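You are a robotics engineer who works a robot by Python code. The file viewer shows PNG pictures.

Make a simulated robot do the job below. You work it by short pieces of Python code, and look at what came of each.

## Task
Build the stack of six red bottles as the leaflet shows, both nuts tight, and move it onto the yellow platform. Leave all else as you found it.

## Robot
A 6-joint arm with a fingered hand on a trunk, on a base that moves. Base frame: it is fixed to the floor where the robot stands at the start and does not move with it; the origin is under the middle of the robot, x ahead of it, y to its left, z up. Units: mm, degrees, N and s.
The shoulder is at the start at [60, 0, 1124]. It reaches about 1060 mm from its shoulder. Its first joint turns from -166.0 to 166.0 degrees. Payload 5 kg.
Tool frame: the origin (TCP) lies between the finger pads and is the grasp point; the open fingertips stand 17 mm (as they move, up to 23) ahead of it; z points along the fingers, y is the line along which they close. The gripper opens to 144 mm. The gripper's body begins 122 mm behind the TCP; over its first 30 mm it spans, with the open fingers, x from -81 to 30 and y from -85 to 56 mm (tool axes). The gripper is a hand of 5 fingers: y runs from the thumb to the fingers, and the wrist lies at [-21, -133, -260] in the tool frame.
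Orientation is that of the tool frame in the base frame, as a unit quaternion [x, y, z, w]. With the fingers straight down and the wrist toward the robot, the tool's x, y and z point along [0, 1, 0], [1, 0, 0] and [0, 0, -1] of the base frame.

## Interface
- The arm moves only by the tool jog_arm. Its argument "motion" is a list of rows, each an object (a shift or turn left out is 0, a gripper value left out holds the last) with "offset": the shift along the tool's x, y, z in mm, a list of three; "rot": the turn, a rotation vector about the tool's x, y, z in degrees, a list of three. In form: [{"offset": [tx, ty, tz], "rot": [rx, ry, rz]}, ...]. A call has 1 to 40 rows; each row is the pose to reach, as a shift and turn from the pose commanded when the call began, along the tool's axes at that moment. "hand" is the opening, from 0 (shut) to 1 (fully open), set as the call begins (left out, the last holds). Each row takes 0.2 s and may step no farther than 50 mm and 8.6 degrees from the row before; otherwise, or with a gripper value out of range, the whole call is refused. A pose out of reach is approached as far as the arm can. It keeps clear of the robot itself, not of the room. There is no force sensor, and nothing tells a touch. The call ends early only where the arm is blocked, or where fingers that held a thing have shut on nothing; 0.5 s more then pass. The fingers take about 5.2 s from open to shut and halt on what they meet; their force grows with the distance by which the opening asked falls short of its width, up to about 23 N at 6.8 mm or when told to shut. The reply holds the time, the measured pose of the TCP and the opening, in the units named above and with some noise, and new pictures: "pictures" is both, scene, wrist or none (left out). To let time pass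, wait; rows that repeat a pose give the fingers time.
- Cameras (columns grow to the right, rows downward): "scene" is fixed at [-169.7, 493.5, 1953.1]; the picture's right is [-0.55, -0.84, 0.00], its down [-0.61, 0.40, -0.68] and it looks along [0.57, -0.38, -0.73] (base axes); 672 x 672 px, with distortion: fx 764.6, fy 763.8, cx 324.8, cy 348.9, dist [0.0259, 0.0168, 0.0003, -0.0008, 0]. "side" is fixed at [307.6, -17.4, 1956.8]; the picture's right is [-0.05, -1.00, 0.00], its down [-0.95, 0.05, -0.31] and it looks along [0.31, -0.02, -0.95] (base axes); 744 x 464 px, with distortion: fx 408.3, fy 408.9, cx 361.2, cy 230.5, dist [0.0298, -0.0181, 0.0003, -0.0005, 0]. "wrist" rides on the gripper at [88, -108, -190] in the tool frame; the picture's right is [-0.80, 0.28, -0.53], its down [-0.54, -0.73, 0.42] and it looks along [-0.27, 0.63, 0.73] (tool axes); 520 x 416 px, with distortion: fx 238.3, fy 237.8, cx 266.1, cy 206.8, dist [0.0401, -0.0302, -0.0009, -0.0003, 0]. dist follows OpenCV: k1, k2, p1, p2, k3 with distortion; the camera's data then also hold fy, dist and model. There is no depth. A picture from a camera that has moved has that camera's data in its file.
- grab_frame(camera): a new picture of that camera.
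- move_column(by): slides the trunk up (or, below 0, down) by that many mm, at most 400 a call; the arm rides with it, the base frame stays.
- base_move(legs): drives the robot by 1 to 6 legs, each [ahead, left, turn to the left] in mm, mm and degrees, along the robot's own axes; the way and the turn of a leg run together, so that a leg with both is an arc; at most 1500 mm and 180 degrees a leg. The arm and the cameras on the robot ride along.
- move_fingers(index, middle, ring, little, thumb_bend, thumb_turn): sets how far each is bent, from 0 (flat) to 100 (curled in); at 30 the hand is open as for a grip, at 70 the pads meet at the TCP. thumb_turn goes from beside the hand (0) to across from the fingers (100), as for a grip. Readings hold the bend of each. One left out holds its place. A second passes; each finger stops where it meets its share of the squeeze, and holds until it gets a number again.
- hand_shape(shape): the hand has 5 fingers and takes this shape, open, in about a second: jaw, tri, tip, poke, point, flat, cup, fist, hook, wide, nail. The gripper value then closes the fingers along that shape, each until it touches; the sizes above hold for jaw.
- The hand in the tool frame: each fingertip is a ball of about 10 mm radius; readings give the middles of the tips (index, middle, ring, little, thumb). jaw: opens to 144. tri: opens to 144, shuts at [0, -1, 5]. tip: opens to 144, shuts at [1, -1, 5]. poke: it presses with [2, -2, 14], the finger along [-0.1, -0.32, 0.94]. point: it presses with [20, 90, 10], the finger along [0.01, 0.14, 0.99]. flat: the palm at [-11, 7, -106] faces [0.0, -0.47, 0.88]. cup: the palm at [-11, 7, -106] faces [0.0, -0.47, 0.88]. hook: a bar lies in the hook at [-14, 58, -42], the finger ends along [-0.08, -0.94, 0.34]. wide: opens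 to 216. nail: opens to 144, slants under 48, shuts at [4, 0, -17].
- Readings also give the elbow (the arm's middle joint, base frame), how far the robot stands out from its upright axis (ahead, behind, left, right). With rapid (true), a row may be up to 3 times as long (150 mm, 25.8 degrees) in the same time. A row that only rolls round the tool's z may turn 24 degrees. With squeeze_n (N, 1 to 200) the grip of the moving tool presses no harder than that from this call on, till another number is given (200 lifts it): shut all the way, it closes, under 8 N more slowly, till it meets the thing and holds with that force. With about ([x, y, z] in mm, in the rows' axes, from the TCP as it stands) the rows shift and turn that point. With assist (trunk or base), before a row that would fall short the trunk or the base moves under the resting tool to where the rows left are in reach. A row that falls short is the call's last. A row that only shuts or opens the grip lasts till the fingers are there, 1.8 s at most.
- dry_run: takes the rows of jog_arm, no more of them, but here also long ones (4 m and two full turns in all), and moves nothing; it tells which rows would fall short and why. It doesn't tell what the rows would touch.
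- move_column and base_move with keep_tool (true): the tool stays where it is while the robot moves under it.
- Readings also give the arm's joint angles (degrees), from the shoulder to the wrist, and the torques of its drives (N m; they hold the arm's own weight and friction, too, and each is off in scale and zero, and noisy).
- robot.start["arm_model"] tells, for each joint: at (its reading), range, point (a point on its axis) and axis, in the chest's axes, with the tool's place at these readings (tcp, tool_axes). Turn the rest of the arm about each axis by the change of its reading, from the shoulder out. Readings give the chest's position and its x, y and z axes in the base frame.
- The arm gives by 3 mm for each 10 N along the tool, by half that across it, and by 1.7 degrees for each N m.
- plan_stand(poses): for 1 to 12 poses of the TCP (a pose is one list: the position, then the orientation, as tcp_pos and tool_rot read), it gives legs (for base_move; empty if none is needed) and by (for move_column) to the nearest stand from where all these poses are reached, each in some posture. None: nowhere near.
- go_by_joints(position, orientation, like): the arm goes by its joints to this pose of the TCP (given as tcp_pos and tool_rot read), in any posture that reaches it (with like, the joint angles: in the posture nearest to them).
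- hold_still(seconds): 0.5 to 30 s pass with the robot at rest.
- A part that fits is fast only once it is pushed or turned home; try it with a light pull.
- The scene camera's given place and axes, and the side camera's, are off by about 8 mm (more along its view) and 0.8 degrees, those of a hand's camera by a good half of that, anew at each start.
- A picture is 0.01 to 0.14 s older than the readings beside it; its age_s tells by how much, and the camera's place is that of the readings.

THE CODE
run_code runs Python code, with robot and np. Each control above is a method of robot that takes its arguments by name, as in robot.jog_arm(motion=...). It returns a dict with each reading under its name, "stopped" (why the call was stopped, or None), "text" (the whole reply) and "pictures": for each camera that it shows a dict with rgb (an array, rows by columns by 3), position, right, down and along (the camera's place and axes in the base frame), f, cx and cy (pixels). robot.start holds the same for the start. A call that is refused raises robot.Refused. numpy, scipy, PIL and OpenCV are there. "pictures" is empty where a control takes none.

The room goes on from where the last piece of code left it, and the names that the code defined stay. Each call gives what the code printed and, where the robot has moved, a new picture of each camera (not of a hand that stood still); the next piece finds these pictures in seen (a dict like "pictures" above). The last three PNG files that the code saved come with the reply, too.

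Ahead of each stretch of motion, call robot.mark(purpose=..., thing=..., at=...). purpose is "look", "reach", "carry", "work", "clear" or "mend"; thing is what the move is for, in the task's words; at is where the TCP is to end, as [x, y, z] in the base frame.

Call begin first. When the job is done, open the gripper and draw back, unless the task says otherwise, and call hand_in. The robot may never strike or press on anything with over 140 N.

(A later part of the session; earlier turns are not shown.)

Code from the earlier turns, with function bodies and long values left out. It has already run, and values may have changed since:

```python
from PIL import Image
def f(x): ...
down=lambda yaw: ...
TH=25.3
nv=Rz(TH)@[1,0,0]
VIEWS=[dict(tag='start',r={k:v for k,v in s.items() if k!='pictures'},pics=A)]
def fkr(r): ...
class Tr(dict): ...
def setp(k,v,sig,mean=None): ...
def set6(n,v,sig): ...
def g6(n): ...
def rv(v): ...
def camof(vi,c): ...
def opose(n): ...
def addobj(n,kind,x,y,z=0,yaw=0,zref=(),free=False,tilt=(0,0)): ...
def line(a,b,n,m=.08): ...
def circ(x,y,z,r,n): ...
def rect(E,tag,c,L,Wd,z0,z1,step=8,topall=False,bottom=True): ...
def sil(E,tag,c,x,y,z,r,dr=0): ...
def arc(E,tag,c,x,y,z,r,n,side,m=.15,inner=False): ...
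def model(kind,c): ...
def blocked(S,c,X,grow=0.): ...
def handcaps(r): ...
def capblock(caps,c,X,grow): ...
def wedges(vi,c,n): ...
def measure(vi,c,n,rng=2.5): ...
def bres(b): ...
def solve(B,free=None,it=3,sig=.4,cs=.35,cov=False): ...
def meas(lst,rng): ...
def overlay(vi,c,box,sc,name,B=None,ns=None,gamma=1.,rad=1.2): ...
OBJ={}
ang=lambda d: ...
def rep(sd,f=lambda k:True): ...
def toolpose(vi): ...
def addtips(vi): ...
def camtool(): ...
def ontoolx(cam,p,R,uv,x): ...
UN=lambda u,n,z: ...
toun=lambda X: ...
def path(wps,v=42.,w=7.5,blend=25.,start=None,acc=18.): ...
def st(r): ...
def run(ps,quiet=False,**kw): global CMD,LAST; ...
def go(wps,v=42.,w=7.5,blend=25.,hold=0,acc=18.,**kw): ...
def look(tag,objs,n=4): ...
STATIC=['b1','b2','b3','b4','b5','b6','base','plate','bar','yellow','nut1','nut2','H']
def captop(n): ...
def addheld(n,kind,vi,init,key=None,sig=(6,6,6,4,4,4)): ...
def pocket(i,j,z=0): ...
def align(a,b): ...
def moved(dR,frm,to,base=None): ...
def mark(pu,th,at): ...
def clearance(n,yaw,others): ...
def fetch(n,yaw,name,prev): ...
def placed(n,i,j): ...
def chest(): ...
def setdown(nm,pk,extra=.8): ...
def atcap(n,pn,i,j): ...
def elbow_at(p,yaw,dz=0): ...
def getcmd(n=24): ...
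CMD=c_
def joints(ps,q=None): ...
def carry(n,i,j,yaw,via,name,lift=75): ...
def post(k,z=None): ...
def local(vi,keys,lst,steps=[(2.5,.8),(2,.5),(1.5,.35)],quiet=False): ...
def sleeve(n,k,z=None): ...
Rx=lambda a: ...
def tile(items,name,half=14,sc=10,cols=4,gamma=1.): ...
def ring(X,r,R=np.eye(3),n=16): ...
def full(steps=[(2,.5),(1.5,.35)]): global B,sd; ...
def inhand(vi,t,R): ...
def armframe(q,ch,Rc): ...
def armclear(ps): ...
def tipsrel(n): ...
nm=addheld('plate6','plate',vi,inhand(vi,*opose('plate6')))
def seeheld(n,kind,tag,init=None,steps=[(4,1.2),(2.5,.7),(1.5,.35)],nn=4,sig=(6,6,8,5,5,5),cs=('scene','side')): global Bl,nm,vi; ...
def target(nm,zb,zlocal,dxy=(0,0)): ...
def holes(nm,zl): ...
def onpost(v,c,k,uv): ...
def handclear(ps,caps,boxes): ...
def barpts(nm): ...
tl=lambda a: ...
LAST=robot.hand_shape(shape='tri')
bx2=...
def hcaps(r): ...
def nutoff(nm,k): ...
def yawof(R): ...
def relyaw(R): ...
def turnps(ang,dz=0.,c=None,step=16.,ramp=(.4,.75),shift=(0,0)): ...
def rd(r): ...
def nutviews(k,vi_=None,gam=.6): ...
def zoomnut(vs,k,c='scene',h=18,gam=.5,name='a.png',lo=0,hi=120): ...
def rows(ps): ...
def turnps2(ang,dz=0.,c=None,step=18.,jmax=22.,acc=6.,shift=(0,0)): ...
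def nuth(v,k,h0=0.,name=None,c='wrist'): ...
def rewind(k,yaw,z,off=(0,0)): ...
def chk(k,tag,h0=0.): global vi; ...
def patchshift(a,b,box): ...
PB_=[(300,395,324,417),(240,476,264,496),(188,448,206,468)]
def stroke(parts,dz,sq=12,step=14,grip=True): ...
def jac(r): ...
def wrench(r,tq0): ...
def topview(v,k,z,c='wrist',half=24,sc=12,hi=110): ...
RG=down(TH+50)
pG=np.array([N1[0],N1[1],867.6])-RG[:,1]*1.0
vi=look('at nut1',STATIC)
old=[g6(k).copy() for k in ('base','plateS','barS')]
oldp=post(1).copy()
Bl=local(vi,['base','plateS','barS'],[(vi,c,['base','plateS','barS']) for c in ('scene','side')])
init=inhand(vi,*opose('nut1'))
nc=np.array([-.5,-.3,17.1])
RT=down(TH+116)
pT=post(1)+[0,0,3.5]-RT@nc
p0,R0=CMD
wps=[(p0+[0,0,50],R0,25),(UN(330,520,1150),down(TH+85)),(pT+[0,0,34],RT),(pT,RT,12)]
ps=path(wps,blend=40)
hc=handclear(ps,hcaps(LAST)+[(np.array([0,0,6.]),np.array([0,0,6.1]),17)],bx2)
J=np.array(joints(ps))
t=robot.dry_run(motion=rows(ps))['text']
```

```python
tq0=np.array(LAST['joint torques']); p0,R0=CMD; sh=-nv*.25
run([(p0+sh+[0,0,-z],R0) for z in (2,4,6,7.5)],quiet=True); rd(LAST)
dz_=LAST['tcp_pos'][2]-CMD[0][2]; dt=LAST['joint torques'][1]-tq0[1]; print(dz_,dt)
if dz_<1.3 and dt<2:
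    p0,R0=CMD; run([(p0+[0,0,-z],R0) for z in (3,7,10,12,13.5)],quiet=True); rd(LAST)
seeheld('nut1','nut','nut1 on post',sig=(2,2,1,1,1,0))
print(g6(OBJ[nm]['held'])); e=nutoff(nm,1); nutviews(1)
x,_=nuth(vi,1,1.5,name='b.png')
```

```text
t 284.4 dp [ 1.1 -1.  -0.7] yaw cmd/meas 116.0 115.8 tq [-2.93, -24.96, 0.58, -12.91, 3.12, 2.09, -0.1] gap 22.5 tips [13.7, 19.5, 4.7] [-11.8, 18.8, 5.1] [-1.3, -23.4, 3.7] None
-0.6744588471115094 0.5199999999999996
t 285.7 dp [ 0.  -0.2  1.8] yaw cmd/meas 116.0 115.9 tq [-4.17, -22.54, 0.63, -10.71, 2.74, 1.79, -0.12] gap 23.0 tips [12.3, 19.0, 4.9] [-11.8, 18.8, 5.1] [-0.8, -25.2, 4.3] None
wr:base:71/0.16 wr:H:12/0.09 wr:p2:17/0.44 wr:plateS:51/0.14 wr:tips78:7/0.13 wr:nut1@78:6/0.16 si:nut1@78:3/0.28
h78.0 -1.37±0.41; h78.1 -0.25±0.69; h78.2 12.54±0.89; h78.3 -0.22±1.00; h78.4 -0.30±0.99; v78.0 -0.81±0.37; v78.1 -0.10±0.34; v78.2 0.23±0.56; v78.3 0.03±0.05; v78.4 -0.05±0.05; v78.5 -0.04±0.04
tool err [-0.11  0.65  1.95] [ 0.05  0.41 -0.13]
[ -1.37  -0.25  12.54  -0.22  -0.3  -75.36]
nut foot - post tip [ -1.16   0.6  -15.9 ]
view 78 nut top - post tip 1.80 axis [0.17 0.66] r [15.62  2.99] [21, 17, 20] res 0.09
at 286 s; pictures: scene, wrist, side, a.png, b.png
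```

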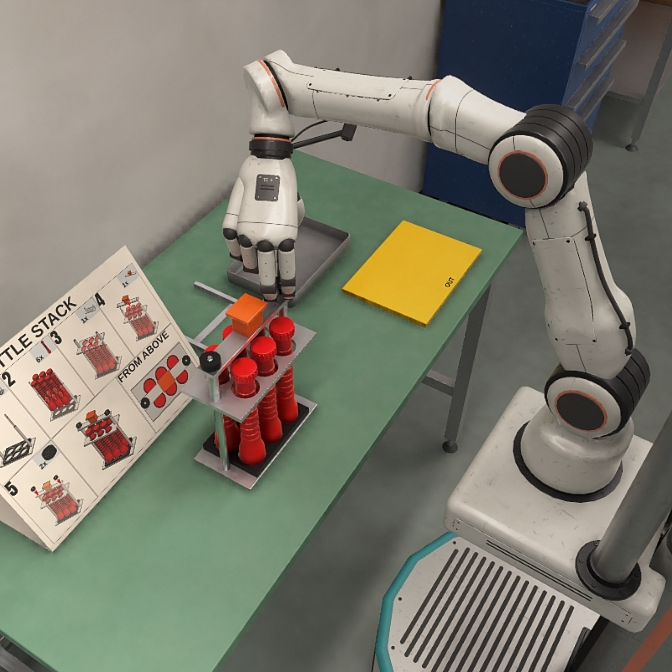

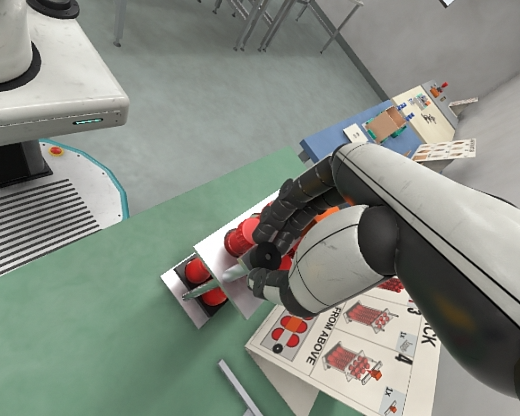

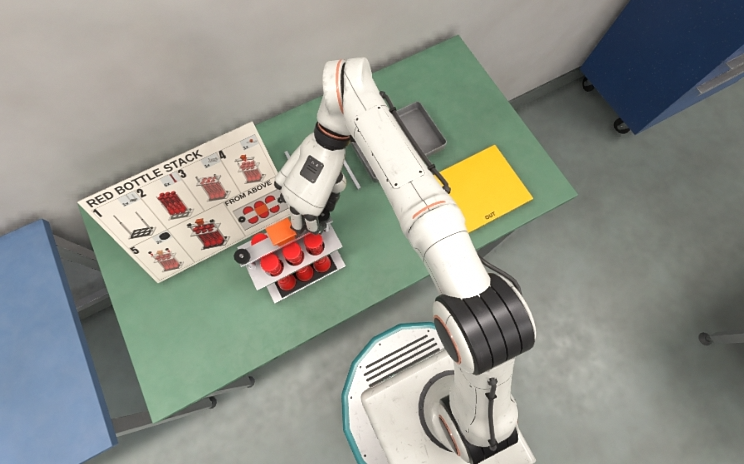

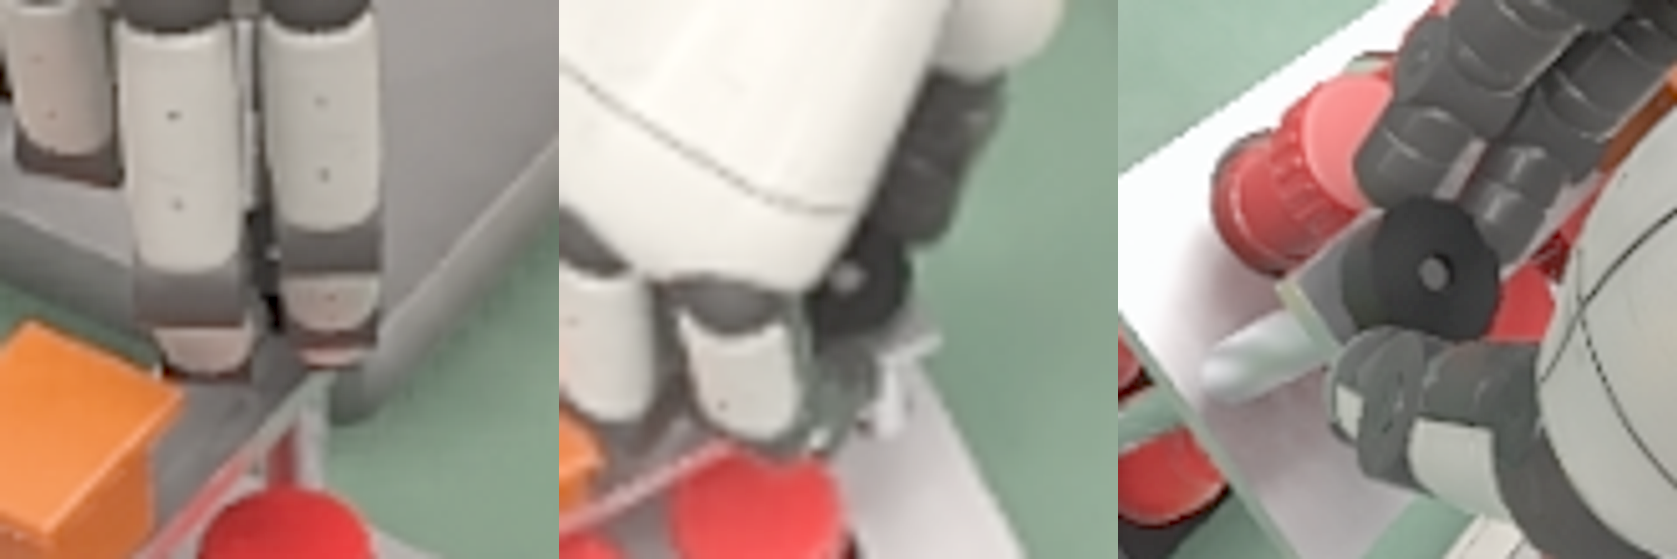

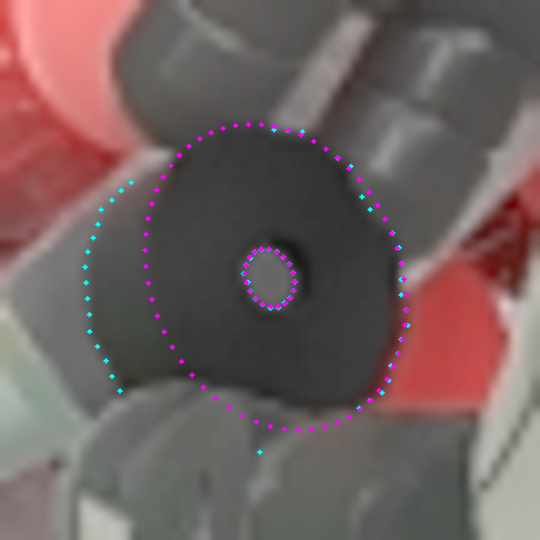

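```python
c=CMD[0]+CMD[1]@np.array([-.6,-.3,0]); print(c,post(1))
ps=turnps2(-260,dz=-.2,c=c,step=14,jmax=20)
print(len(ps),handclear(ps,hcaps(LAST),[bx2[5]]).min(),armclear(ps).min())
t=robot.dry_run(motion=rows(ps))['text']; print(t[:200]); assert t.startswith('every row')
mark('work','right nut',CMD[0])
ref0=robot.grab_frame(camera='scene')['pictures']['scene']['rgb']
run(ps,quiet=True); rd(LAST); print(LAST["joints allow a turn about the tool's z of"])
x=chk(1,'r scr1',.9)
print([np.round(patchshift(ref0,VIEWS[vi]['pics']['scene']['rgb'],b),2) for b in PB_])
```

```text
[ 617.68   49.54 1139.27] [ 617.84   49.57 1139.67]
22 7.0 266.0
every row is in reach
fingertips at the last pose, as now bent (base frame): [[619.0, 26.0, 1133.0], [598.0, 37.0, 1133.0], [590.0, 71.0, 1231.0], [576.0, 80.0, 1238.0], [629.0, 71.0, 1134.0]]
t 290.4 dp [0.3 0.2 1.4] yaw cmd/meas -144.0 -144.2 tq [-2.69, -24.62, 0.87, -10.63, 0.45, 0.32, -0.18] gap 23.1 tips [13.2, 18.7, 4.8] [-12.9, 17.9, 5.2] [0.0, -25.1, 4.0] None
[0.0, -260.0]
tool [ 617.88   48.29 1140.56] cmd [ 618.06   48.99 1139.07]
view 79 nut top - post tip 0.39 axis [-0.33 -0.26] r [15.83  3.04] [17, 12, 20] res 0.13
nut axis in tool [-0.81 -0.71  0.5 ]
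[array([-0.02, -0.01,  1.  ]), array([-0., -0.,  1.]), array([ 0.05, -0.05,  1.  ])]
at 290 s; pictures: scene, wrist, side, a.png, b.png
```

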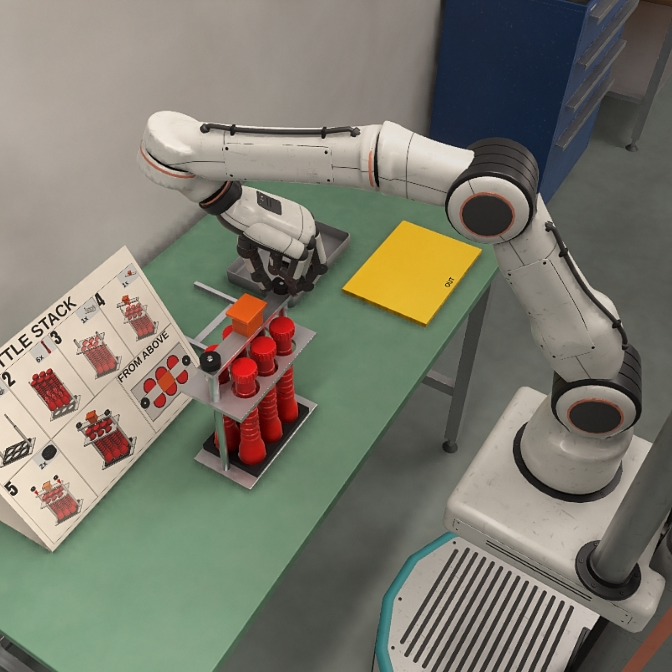

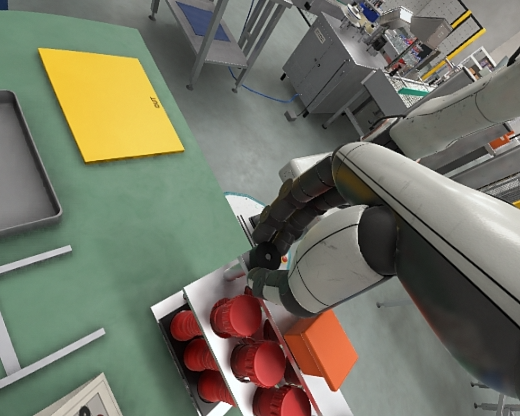

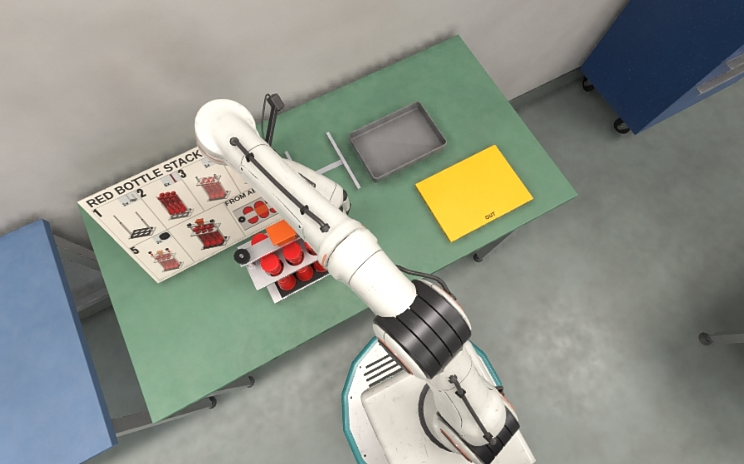

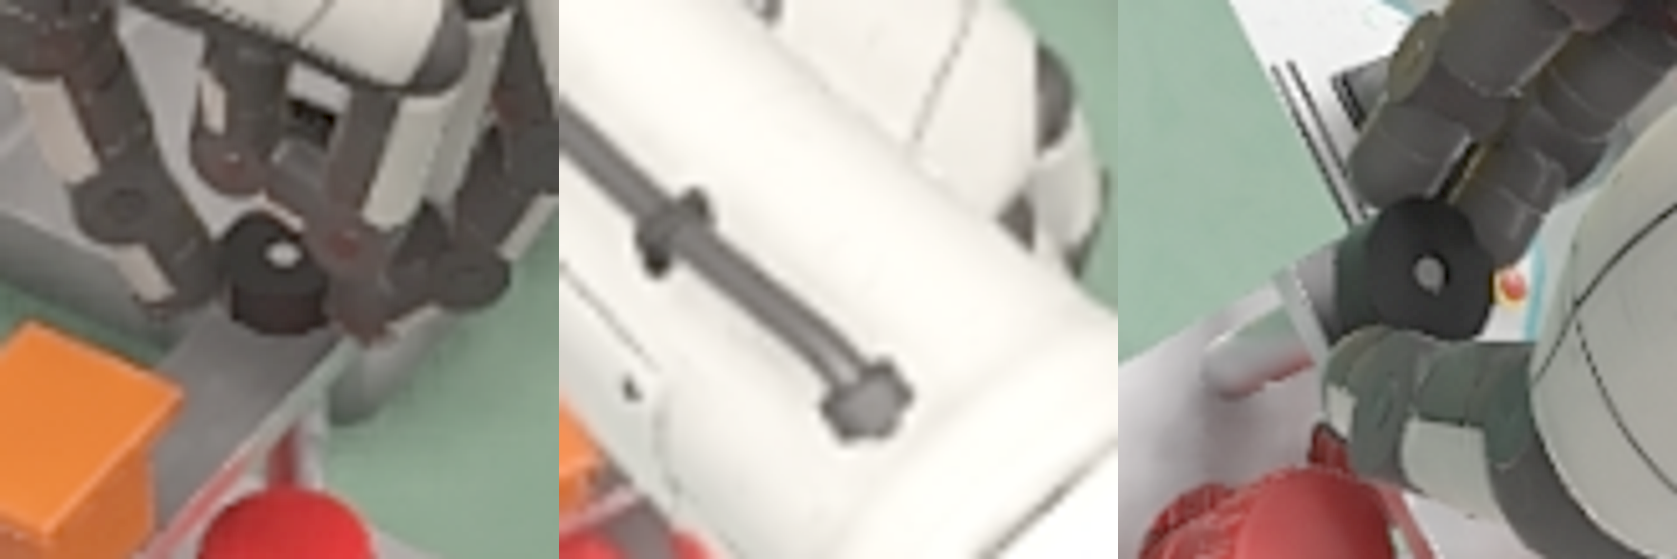

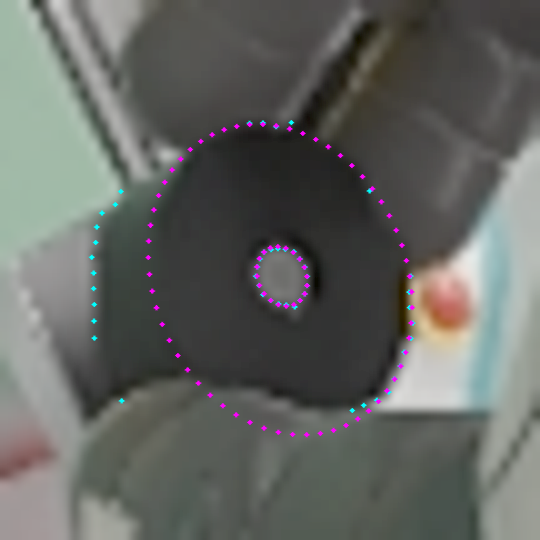

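```python
CR=np.array([617.75,49.6,0])
def rewind2(yaw,z,op=36):
    p,R=CMD; c=p+R@np.array([0,.5,0]); ang=yaw-relyaw(R)
    ps=[CMD]+turnps2(ang,dz=z-p[2],shift=(CR-c)[:2])
    run(ps,quiet=True,hand=op/144); rd(LAST)
rewind2(116,1140.6)
x=chk(1,'r rew1',.9); Image.open('a.png').save('c.png')
ok=stroke([-259],-.9)
x=chk(1,'r scr2',0)
```

```text
t 295.8 dp [-0.  -0.7 -0.5] yaw cmd/meas 116.0 116.0 tq [-2.81, -25.19, 0.71, -13.03, 2.99, 2.13, -0.03] gap 34.8 tips [13.5, 26.9, 6.6] [-13.8, 28.7, 6.1] [0.5, -29.0, 3.6] None
tool [ 616.92   49.37 1139.47] cmd [ 618.14   49.29 1140.6 ]
view 80 nut top - post tip 0.92 axis [-0.2   0.17] r [15.68  3.1 ] [22, 22, 20] res 0.10
nut axis in tool [-0.73 -0.33 -1.13]
t 297.4 dp [-0.6  1.2 -2.1] yaw cmd/meas 116.0 115.9 tq [-2.53, -25.54, 0.53, -13.38, 3.16, 2.21, -0.2] gap 21.1 tips [13.3, 17.4, 6.8] [-12.1, 19.7, 5.1] [-0.6, -24.5, 3.9] None
t 302.4 dp [ 0.5 -1.3  0.2] yaw cmd/meas -143.0 -143.3 tq [-4.39, -27.66, 0.77, -13.29, 0.7, 0.48, -0.29] gap 19.8 tips [12.4, 17.5, 6.8] [-11.9, 21.2, 5.4] [0.0, -23.0, 4.4] None
   stack shift px [[0.6, 0.02, 0.96], [0.01, 0.02, 0.99], [0.29, -0.25, 0.97]] lag -0.32
tool [ 617.61   49.48 1138.85] cmd [ 617.98   50.04 1139.7 ]
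view 81 nut top - post tip 0.07 axis [-0.97 -0.53] r [15.75  3.05] [13, 12, 20] res 0.10
nut axis in tool [-0.44  0.74 -0.89]
at 302 s; pictures: scene, wrist, side, c.png, a.png, b.png
```

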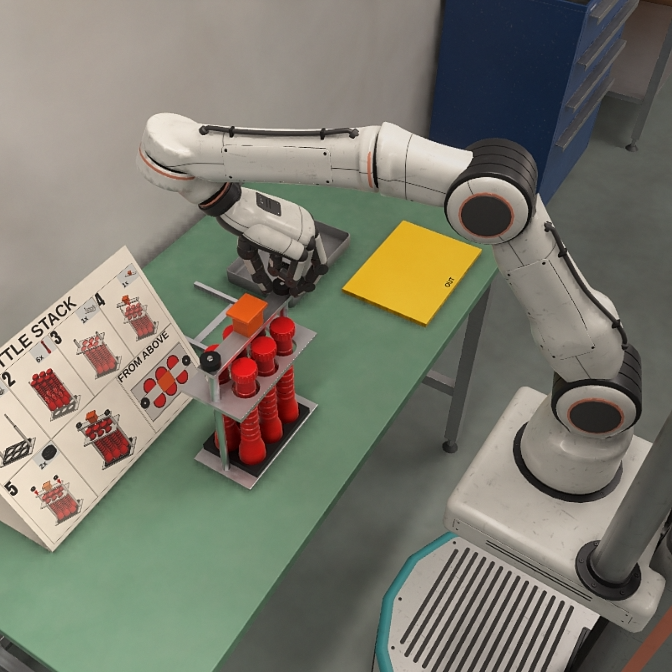

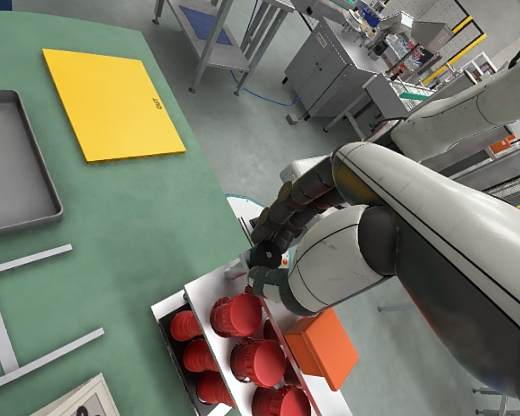

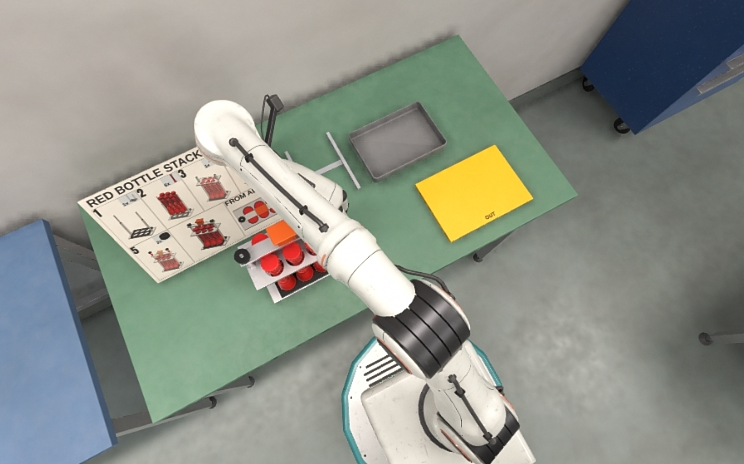

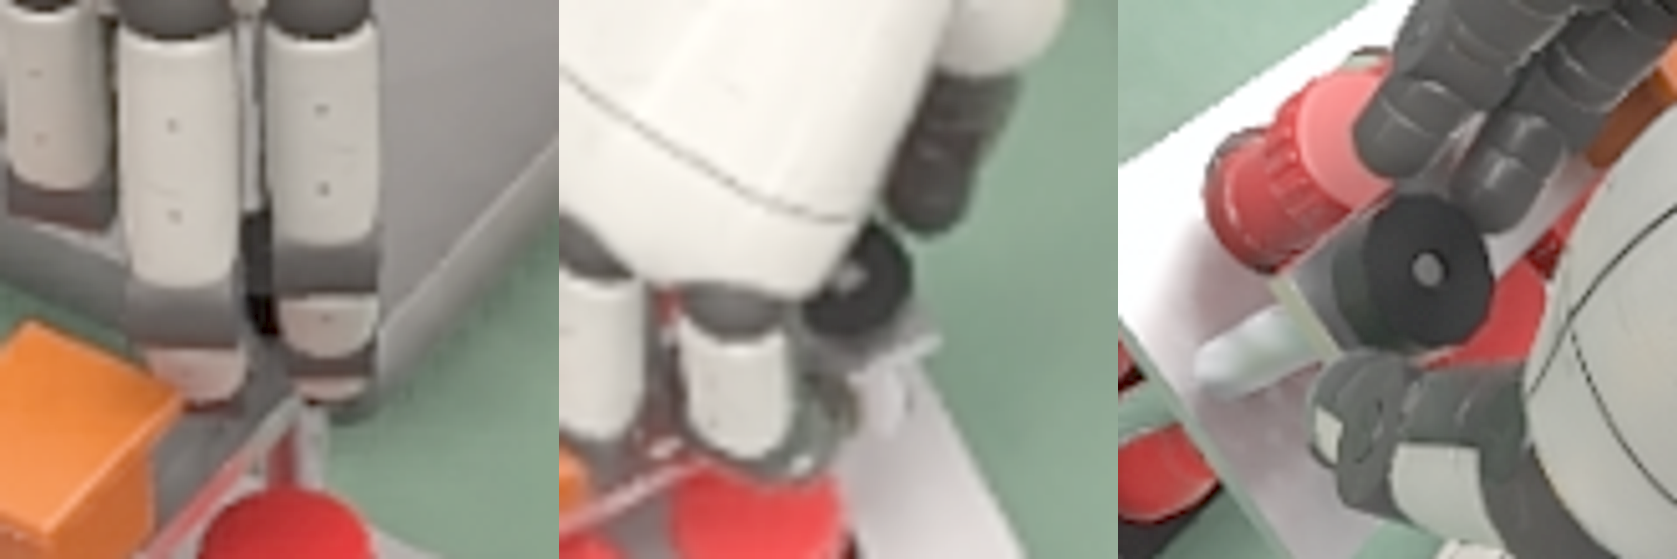

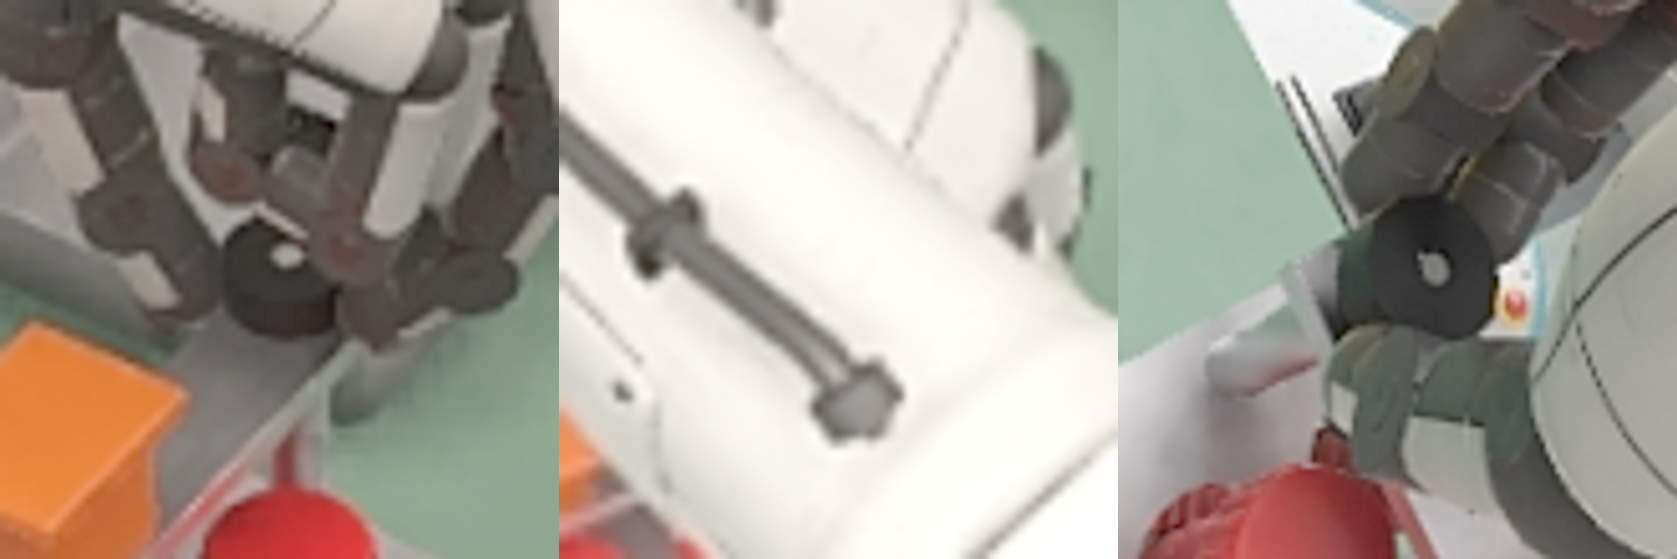

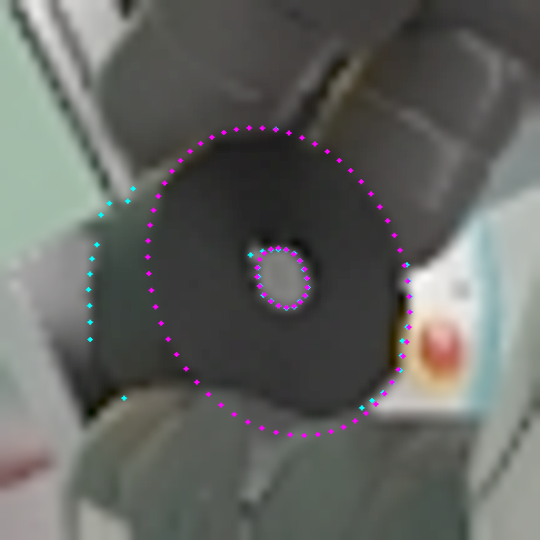

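```python
CR+=np.array([-.4,-.5,0])
for i,(z,h) in enumerate(((1140.2,0),(1139.7,-.9))):
    rewind2(116,z)
    x=chk(1,f'r rew{i+2}',h)
    ok=stroke([-259],-.9)
    if not ok: break
x=chk(1,'r scr4',-1.8)
```

```text
t 307.8 dp [ 0.8 -0.4 -1. ] yaw cmd/meas 116.0 116.1 tq [-2.95, -24.94, 0.69, -13.16, 2.9, 2.24, -0.04] gap 35.5 tips [11.9, 27.0, 5.2] [-11.9, 28.7, 6.3] [-0.6, -29.9, 4.0] None
tool [ 618.02   49.59 1138.48] cmd [ 617.74   48.79 1140.2 ]
view 82 nut top - post tip 0.00 axis [-0.71 -0.19] r [15.65  3.07] [21, 21, 20] res 0.11
nut axis in tool [ 0.72  0.57 -1.19]
t 309.1 dp [ 0.5 -0.6 -1.5] yaw cmd/meas 116.0 116.0 tq [-2.7, -27.24, 0.66, -12.78, 2.98, 2.44, 0.07] gap 23.3 tips [13.0, 19.6, 4.6] [-12.3, 20.5, 5.3] [0.0, -22.1, 3.3] None
t 313.9 dp [-0.6  0.6 -0.5] yaw cmd/meas -143.0 -143.1 tq [-2.76, -27.68, 0.63, -12.55, -0.01, 0.48, -0.15] gap 21.9 tips [12.3, 19.9, 6.0] [-12.8, 21.4, 6.2] [0.0, -22.1, 3.3] None
   stack shift px [[0.01, 0.01, 1.0], [0.0, 0.0, 1.0], [0.04, -0.05, 1.0]] lag -0.07
t 319.3 dp [-0.7 -0.9  0.1] yaw cmd/meas 116.0 116.0 tq [-3.05, -24.9, 1.1, -13.15, 2.89, 2.19, -0.12] gap 36.5 tips [13.2, 27.6, 6.0] [-12.3, 28.0, 5.9] [0.1, -28.4, 3.4] None
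tool [ 617.7    48.54 1139.82] cmd [ 617.74   48.79 1139.7 ]
view 83 nut top - post tip -0.84 axis [-0.36 -0.1 ] r [15.64  3.14] [15, 17, 11] res 0.12
nut axis in tool [-0.59  0.75  0.99]
t 320.8 dp [-0.2 -0.6  0. ] yaw cmd/meas 116.0 115.9 tq [-2.74, -25.79, 1.17, -13.16, 2.82, 2.03, -0.1] gap 21.7 tips [11.9, 20.2, 7.0] [-12.0, 21.6, 6.1] [-0.6, -23.5, 4.2] None
t 325.7 dp [ 0.  -0.6  0.6] yaw cmd/meas -143.0 -143.1 tq [-2.77, -27.51, 0.84, -12.19, 0.06, 0.3, -0.1] gap 21.7 tips [11.9, 20.2, 7.0] [-12.8, 19.8, 5.2] [-0.6, -23.5, 4.2] None
   stack shift px [[-0.02, 0.0, 1.0], [0.0, 0.0, 1.0], [0.02, -0.03, 1.0]] lag -0.07
tool [ 617.12   49.75 1138.35] cmd [ 617.58   49.54 1138.8 ]
view 84 nut top - post tip -1.79 axis [-0.97 -0.38] r [15.71  3.06] [12, 12, 11] res 0.09
nut axis in tool [0.04 0.61 0.46]
at 326 s; pictures: scene, wrist, side, a.png, b.png
```

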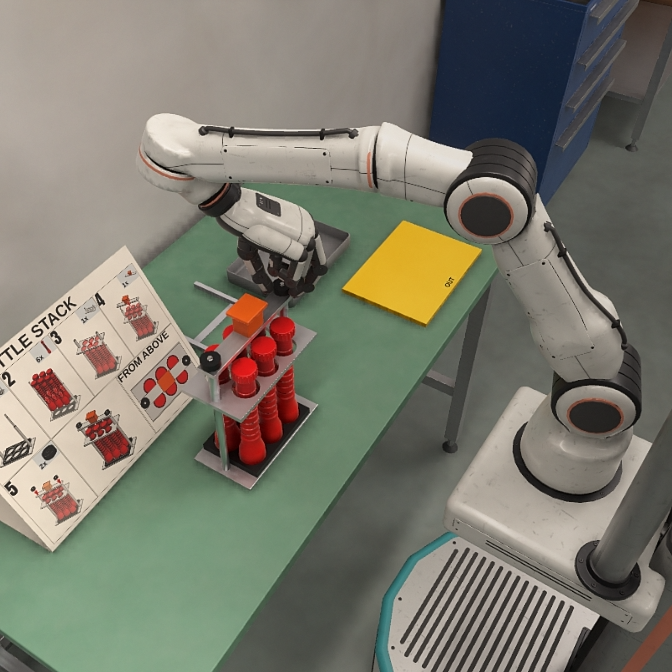

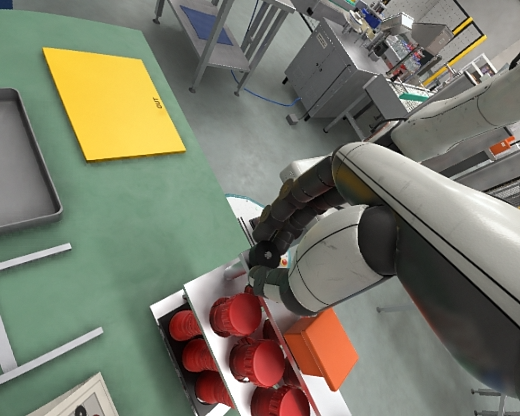

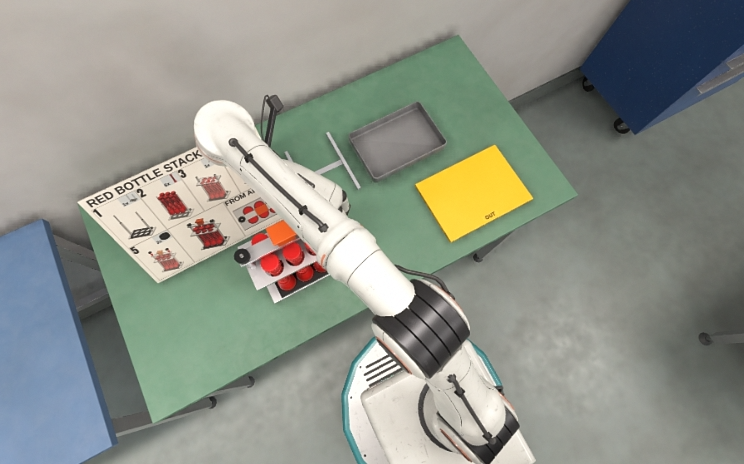

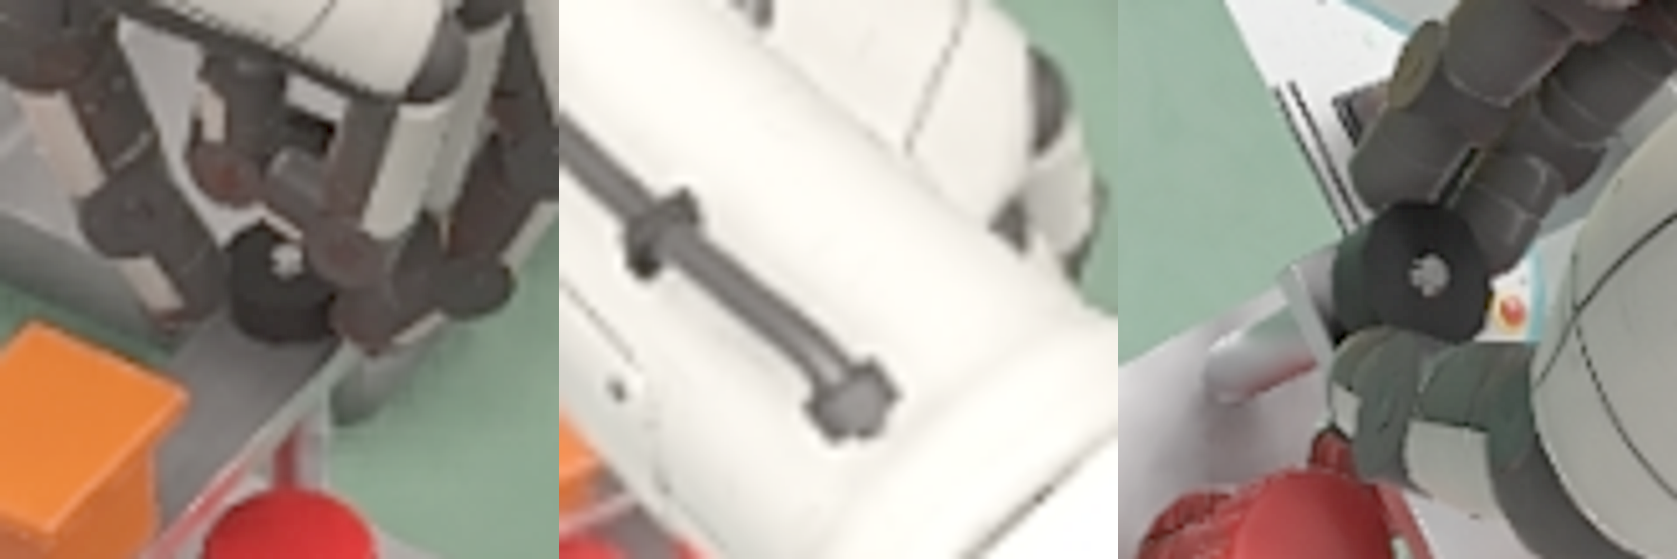

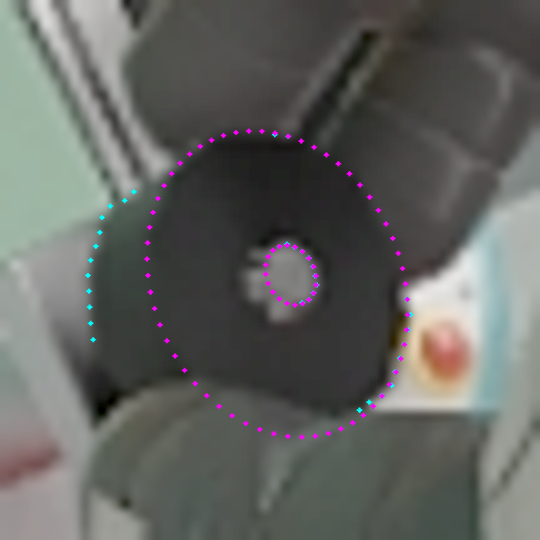

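```python
rewind2(116,1139.1)
x=chk(1,'r rew4',-1.8)
ok=stroke([-259],-.8)
x=chk(1,'r scr5',-2.6)
if ok:
    rewind2(116,1138.4)
    x=chk(1,'r rew5',-2.6)
```

```text
t 331.1 dp [-0.5  0.  -1.5] yaw cmd/meas 116.0 115.9 tq [-3.21, -24.92, 0.85, -13.14, 3.1, 2.19, -0.07] gap 36.1 tips [13.3, 27.6, 6.1] [-11.9, 28.3, 6.9] [0.4, -28.8, 3.5] None
tool [ 617.43   49.35 1138.43] cmd [ 617.74   48.79 1139.1 ]
view 85 nut top - post tip -1.23 axis [-0.58 -0.42] r [15.64  3.41] [21, 18, 11] res 0.12
nut axis in tool [ 0.27  0.01 -0.01]
t 332.6 dp [-0.3 -1.1 -0.7] yaw cmd/meas 116.0 115.8 tq [-2.51, -26.19, 0.76, -13.01, 2.95, 2.07, -0.02] gap 22.6 tips [12.1, 19.6, 5.7] [-11.8, 20.5, 5.2] [0.0, -23.8, 3.9] None
t 337.5 dp [ 1.6 -0.1 -0.3] yaw cmd/meas -143.0 -143.0 tq [-3.61, -27.97, 0.85, -11.89, 0.01, 0.36, -0.08] gap 22.1 tips [12.1, 19.6, 5.7] [-12.9, 20.5, 6.1] [-1.4, -23.8, 4.1] None
   stack shift px [[-0.01, 0.02, 1.0], [-0.0, -0.0, 1.0], [0.05, -0.06, 1.0]] lag 0.04
tool [ 617.54   49.57 1137.79] cmd [ 617.58   49.54 1138.3 ]
view 86 nut top - post tip -2.66 axis [-0.96 -0.35] r [15.65  3.12] [17, 13, 11] res 0.12
nut axis in tool [-0.41  0.62  0.78]
t 342.9 dp [-0.5 -2.2 -0.2] yaw cmd/meas 116.0 116.1 tq [-2.62, -24.79, 0.87, -12.92, 2.87, 2.13, -0.05] gap 35.2 tips [12.9, 28.8, 5.8] [-11.8, 27.7, 5.3] [-0.1, -28.5, 4.0] None
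tool [ 618.6    48.69 1138.55] cmd [ 617.74   48.79 1138.4 ]
view 87 nut top - post tip -2.00 axis [-0.05 -0.47] r [15.63  3.47] [21, 15, 10] res 0.12
nut axis in tool [0.19 0.88 0.87]
at 343 s; pictures: scene, wrist, side, a.png, b.png
```

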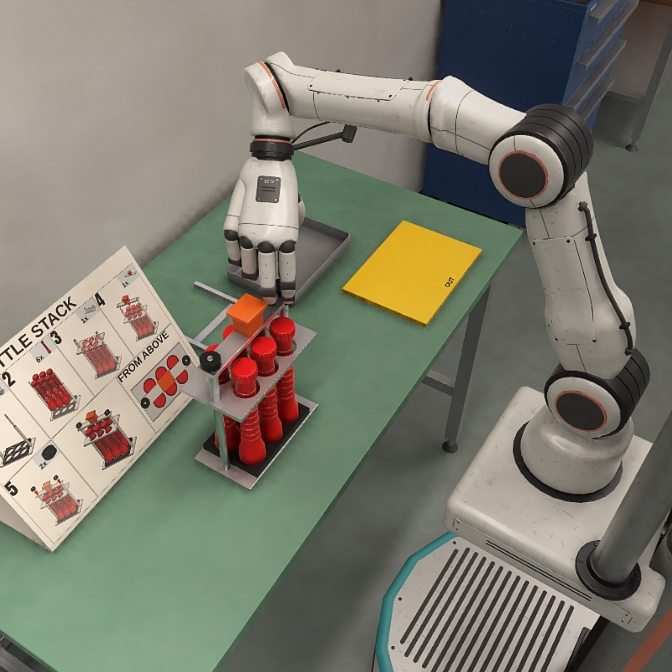

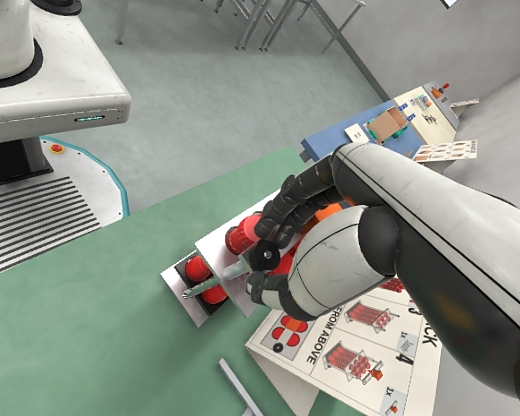

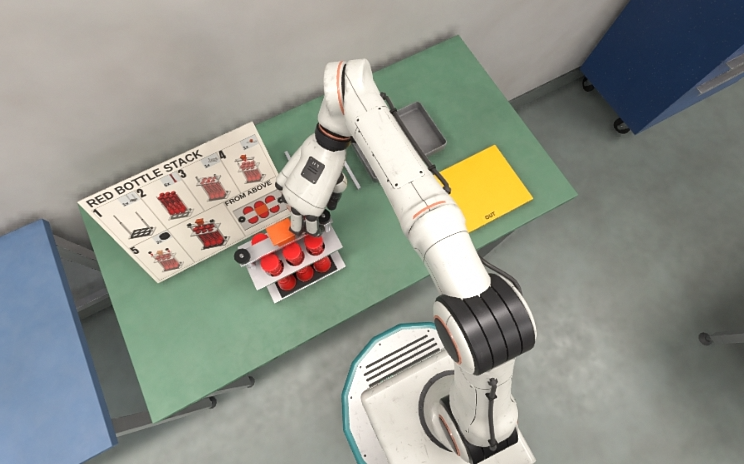

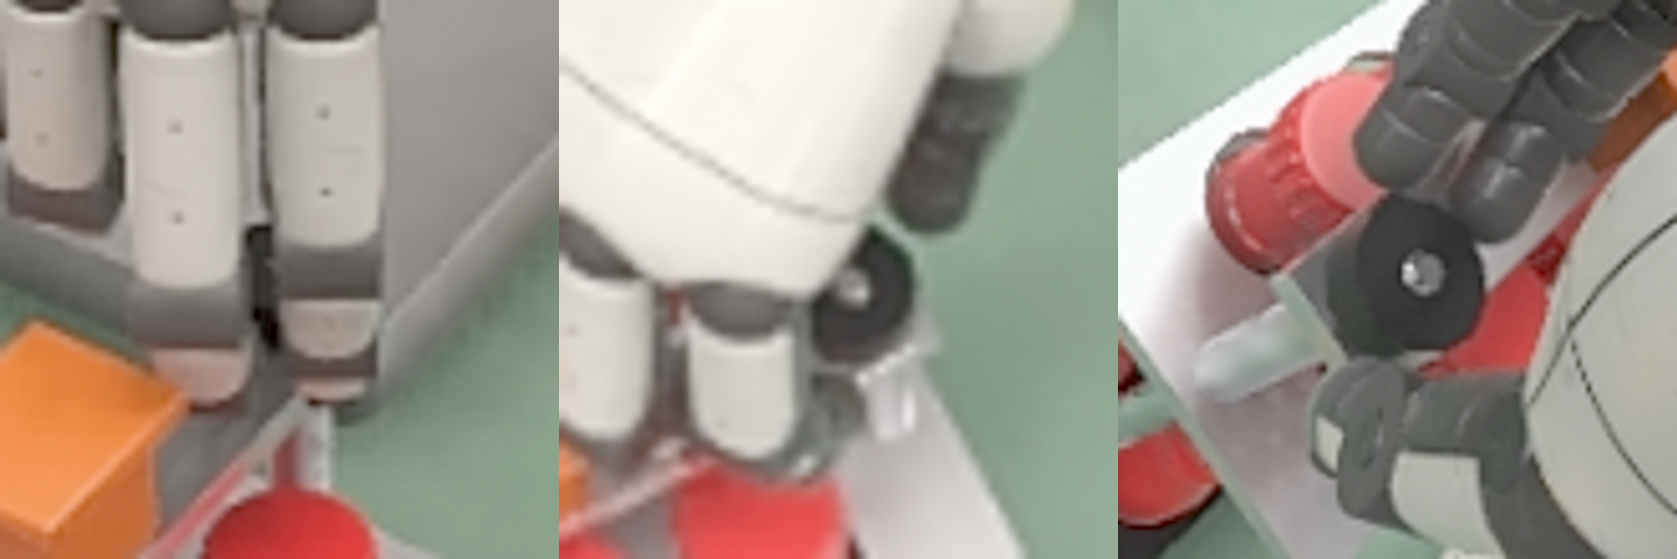

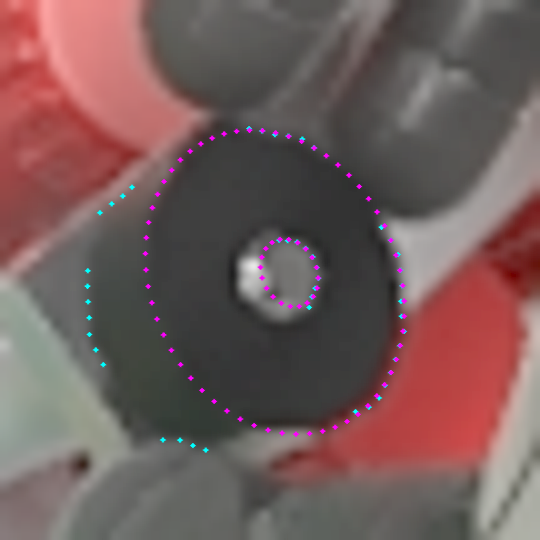

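```python
ref=robot.grab_frame(camera='scene')['pictures']['scene']['rgb']
run([CMD],quiet=True,hand=0,squeeze_n=22); rd(LAST)
vs=[]
for a in (-135,-42,-30,-27,-25):
    run(turnps2(a,dz=a/360*1.25,step=14 if a<-50 else 8,jmax=20),quiet=True); rd(LAST)
    vi=look('r last',STATIC); local(vi,[],[(vi,'wrist',None)],quiet=True); vs.append(vi)
    S=np.array([patchshift(ref,VIEWS[vi]['pics']['scene']['rgb'],b) for b in PB_]); e=relyaw(toolpose(vi)[1])-relyaw(CMD[1])
    print('   stack shift px',np.round(S,2).tolist(),'lag %.2f'%e)
    if np.abs(S[:,:2]).max()>1.5 or e>.3 or LAST['fingertips'][4][0]<-3.3: print('halt'); break
nutviews(1)
Image.fromarray(np.hstack([topview(v,1,-3.3,hi=180) for v in vs[-3:]])).save('b.png')
```

```text
t 344.2 dp [ 0.4 -0.4 -0.7] yaw cmd/meas 116.0 116.0 tq [-3.35, -25.15, 0.96, -12.38, 2.99, 2.29, 0.02] gap 22.7 tips [13.4, 19.1, 6.4] [-11.6, 21.2, 5.0] [-0.6, -21.6, 3.8] None
t 347.2 dp [-1.2 -0.2 -0.8] yaw cmd/meas -19.0 -18.8 tq [-2.02, -15.48, 0.9, -16.44, -1.01, -1.64, -0.22] gap 21.3 tips [13.4, 19.1, 6.4] [-11.6, 21.2, 5.0] [-0.6, -21.6, 3.8] None
   stack shift px [[-0.02, 0.0, 1.0], [0.01, 0.02, 0.99], [-0.02, 0.02, 1.0]] lag 0.09
t 348.8 dp [-0.3  0.5 -0.9] yaw cmd/meas -61.0 -61.0 tq [-2.77, -19.71, 0.82, -14.75, -1.95, -0.87, -0.1] gap 20.9 tips [13.4, 19.1, 6.4] [-12.2, 21.2, 5.3] [-1.1, -22.0, 3.8] None
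   stack shift px [[-0.04, -0.01, 1.0], [0.01, 0.02, 0.99], [0.03, -0.03, 1.0]] lag 0.11
t 350.1 dp [-0.1  1.1  0.1] yaw cmd/meas -91.0 -90.8 tq [-1.8, -21.95, 1.01, -12.89, -1.37, 0.4, -0.09] gap 20.5 tips [12.6, 17.5, 5.3] [-12.2, 21.2, 5.3] [-1.5, -22.1, 3.6] None
   stack shift px [[-0.02, 0.01, 1.0], [-0.0, -0.01, 1.0], [-0.02, 0.01, 1.0]] lag -0.07
t 351.4 dp [-0.6  0.6  0. ] yaw cmd/meas -118.0 -117.6 tq [-2.47, -25.03, 0.74, -12.1, -0.57, 0.63, 0.04] gap 20.1 tips [12.6, 17.5, 5.3] [-12.2, 21.2, 5.3] [-4.1, -21.1, 3.8] None
   stack shift px [[0.61, 0.11, 0.96], [-0.15, -0.07, 0.97], [0.18, -0.29, 0.97]] lag 0.33
halt
at 351 s; pictures: scene, wrist, side, a.png, b.png
```

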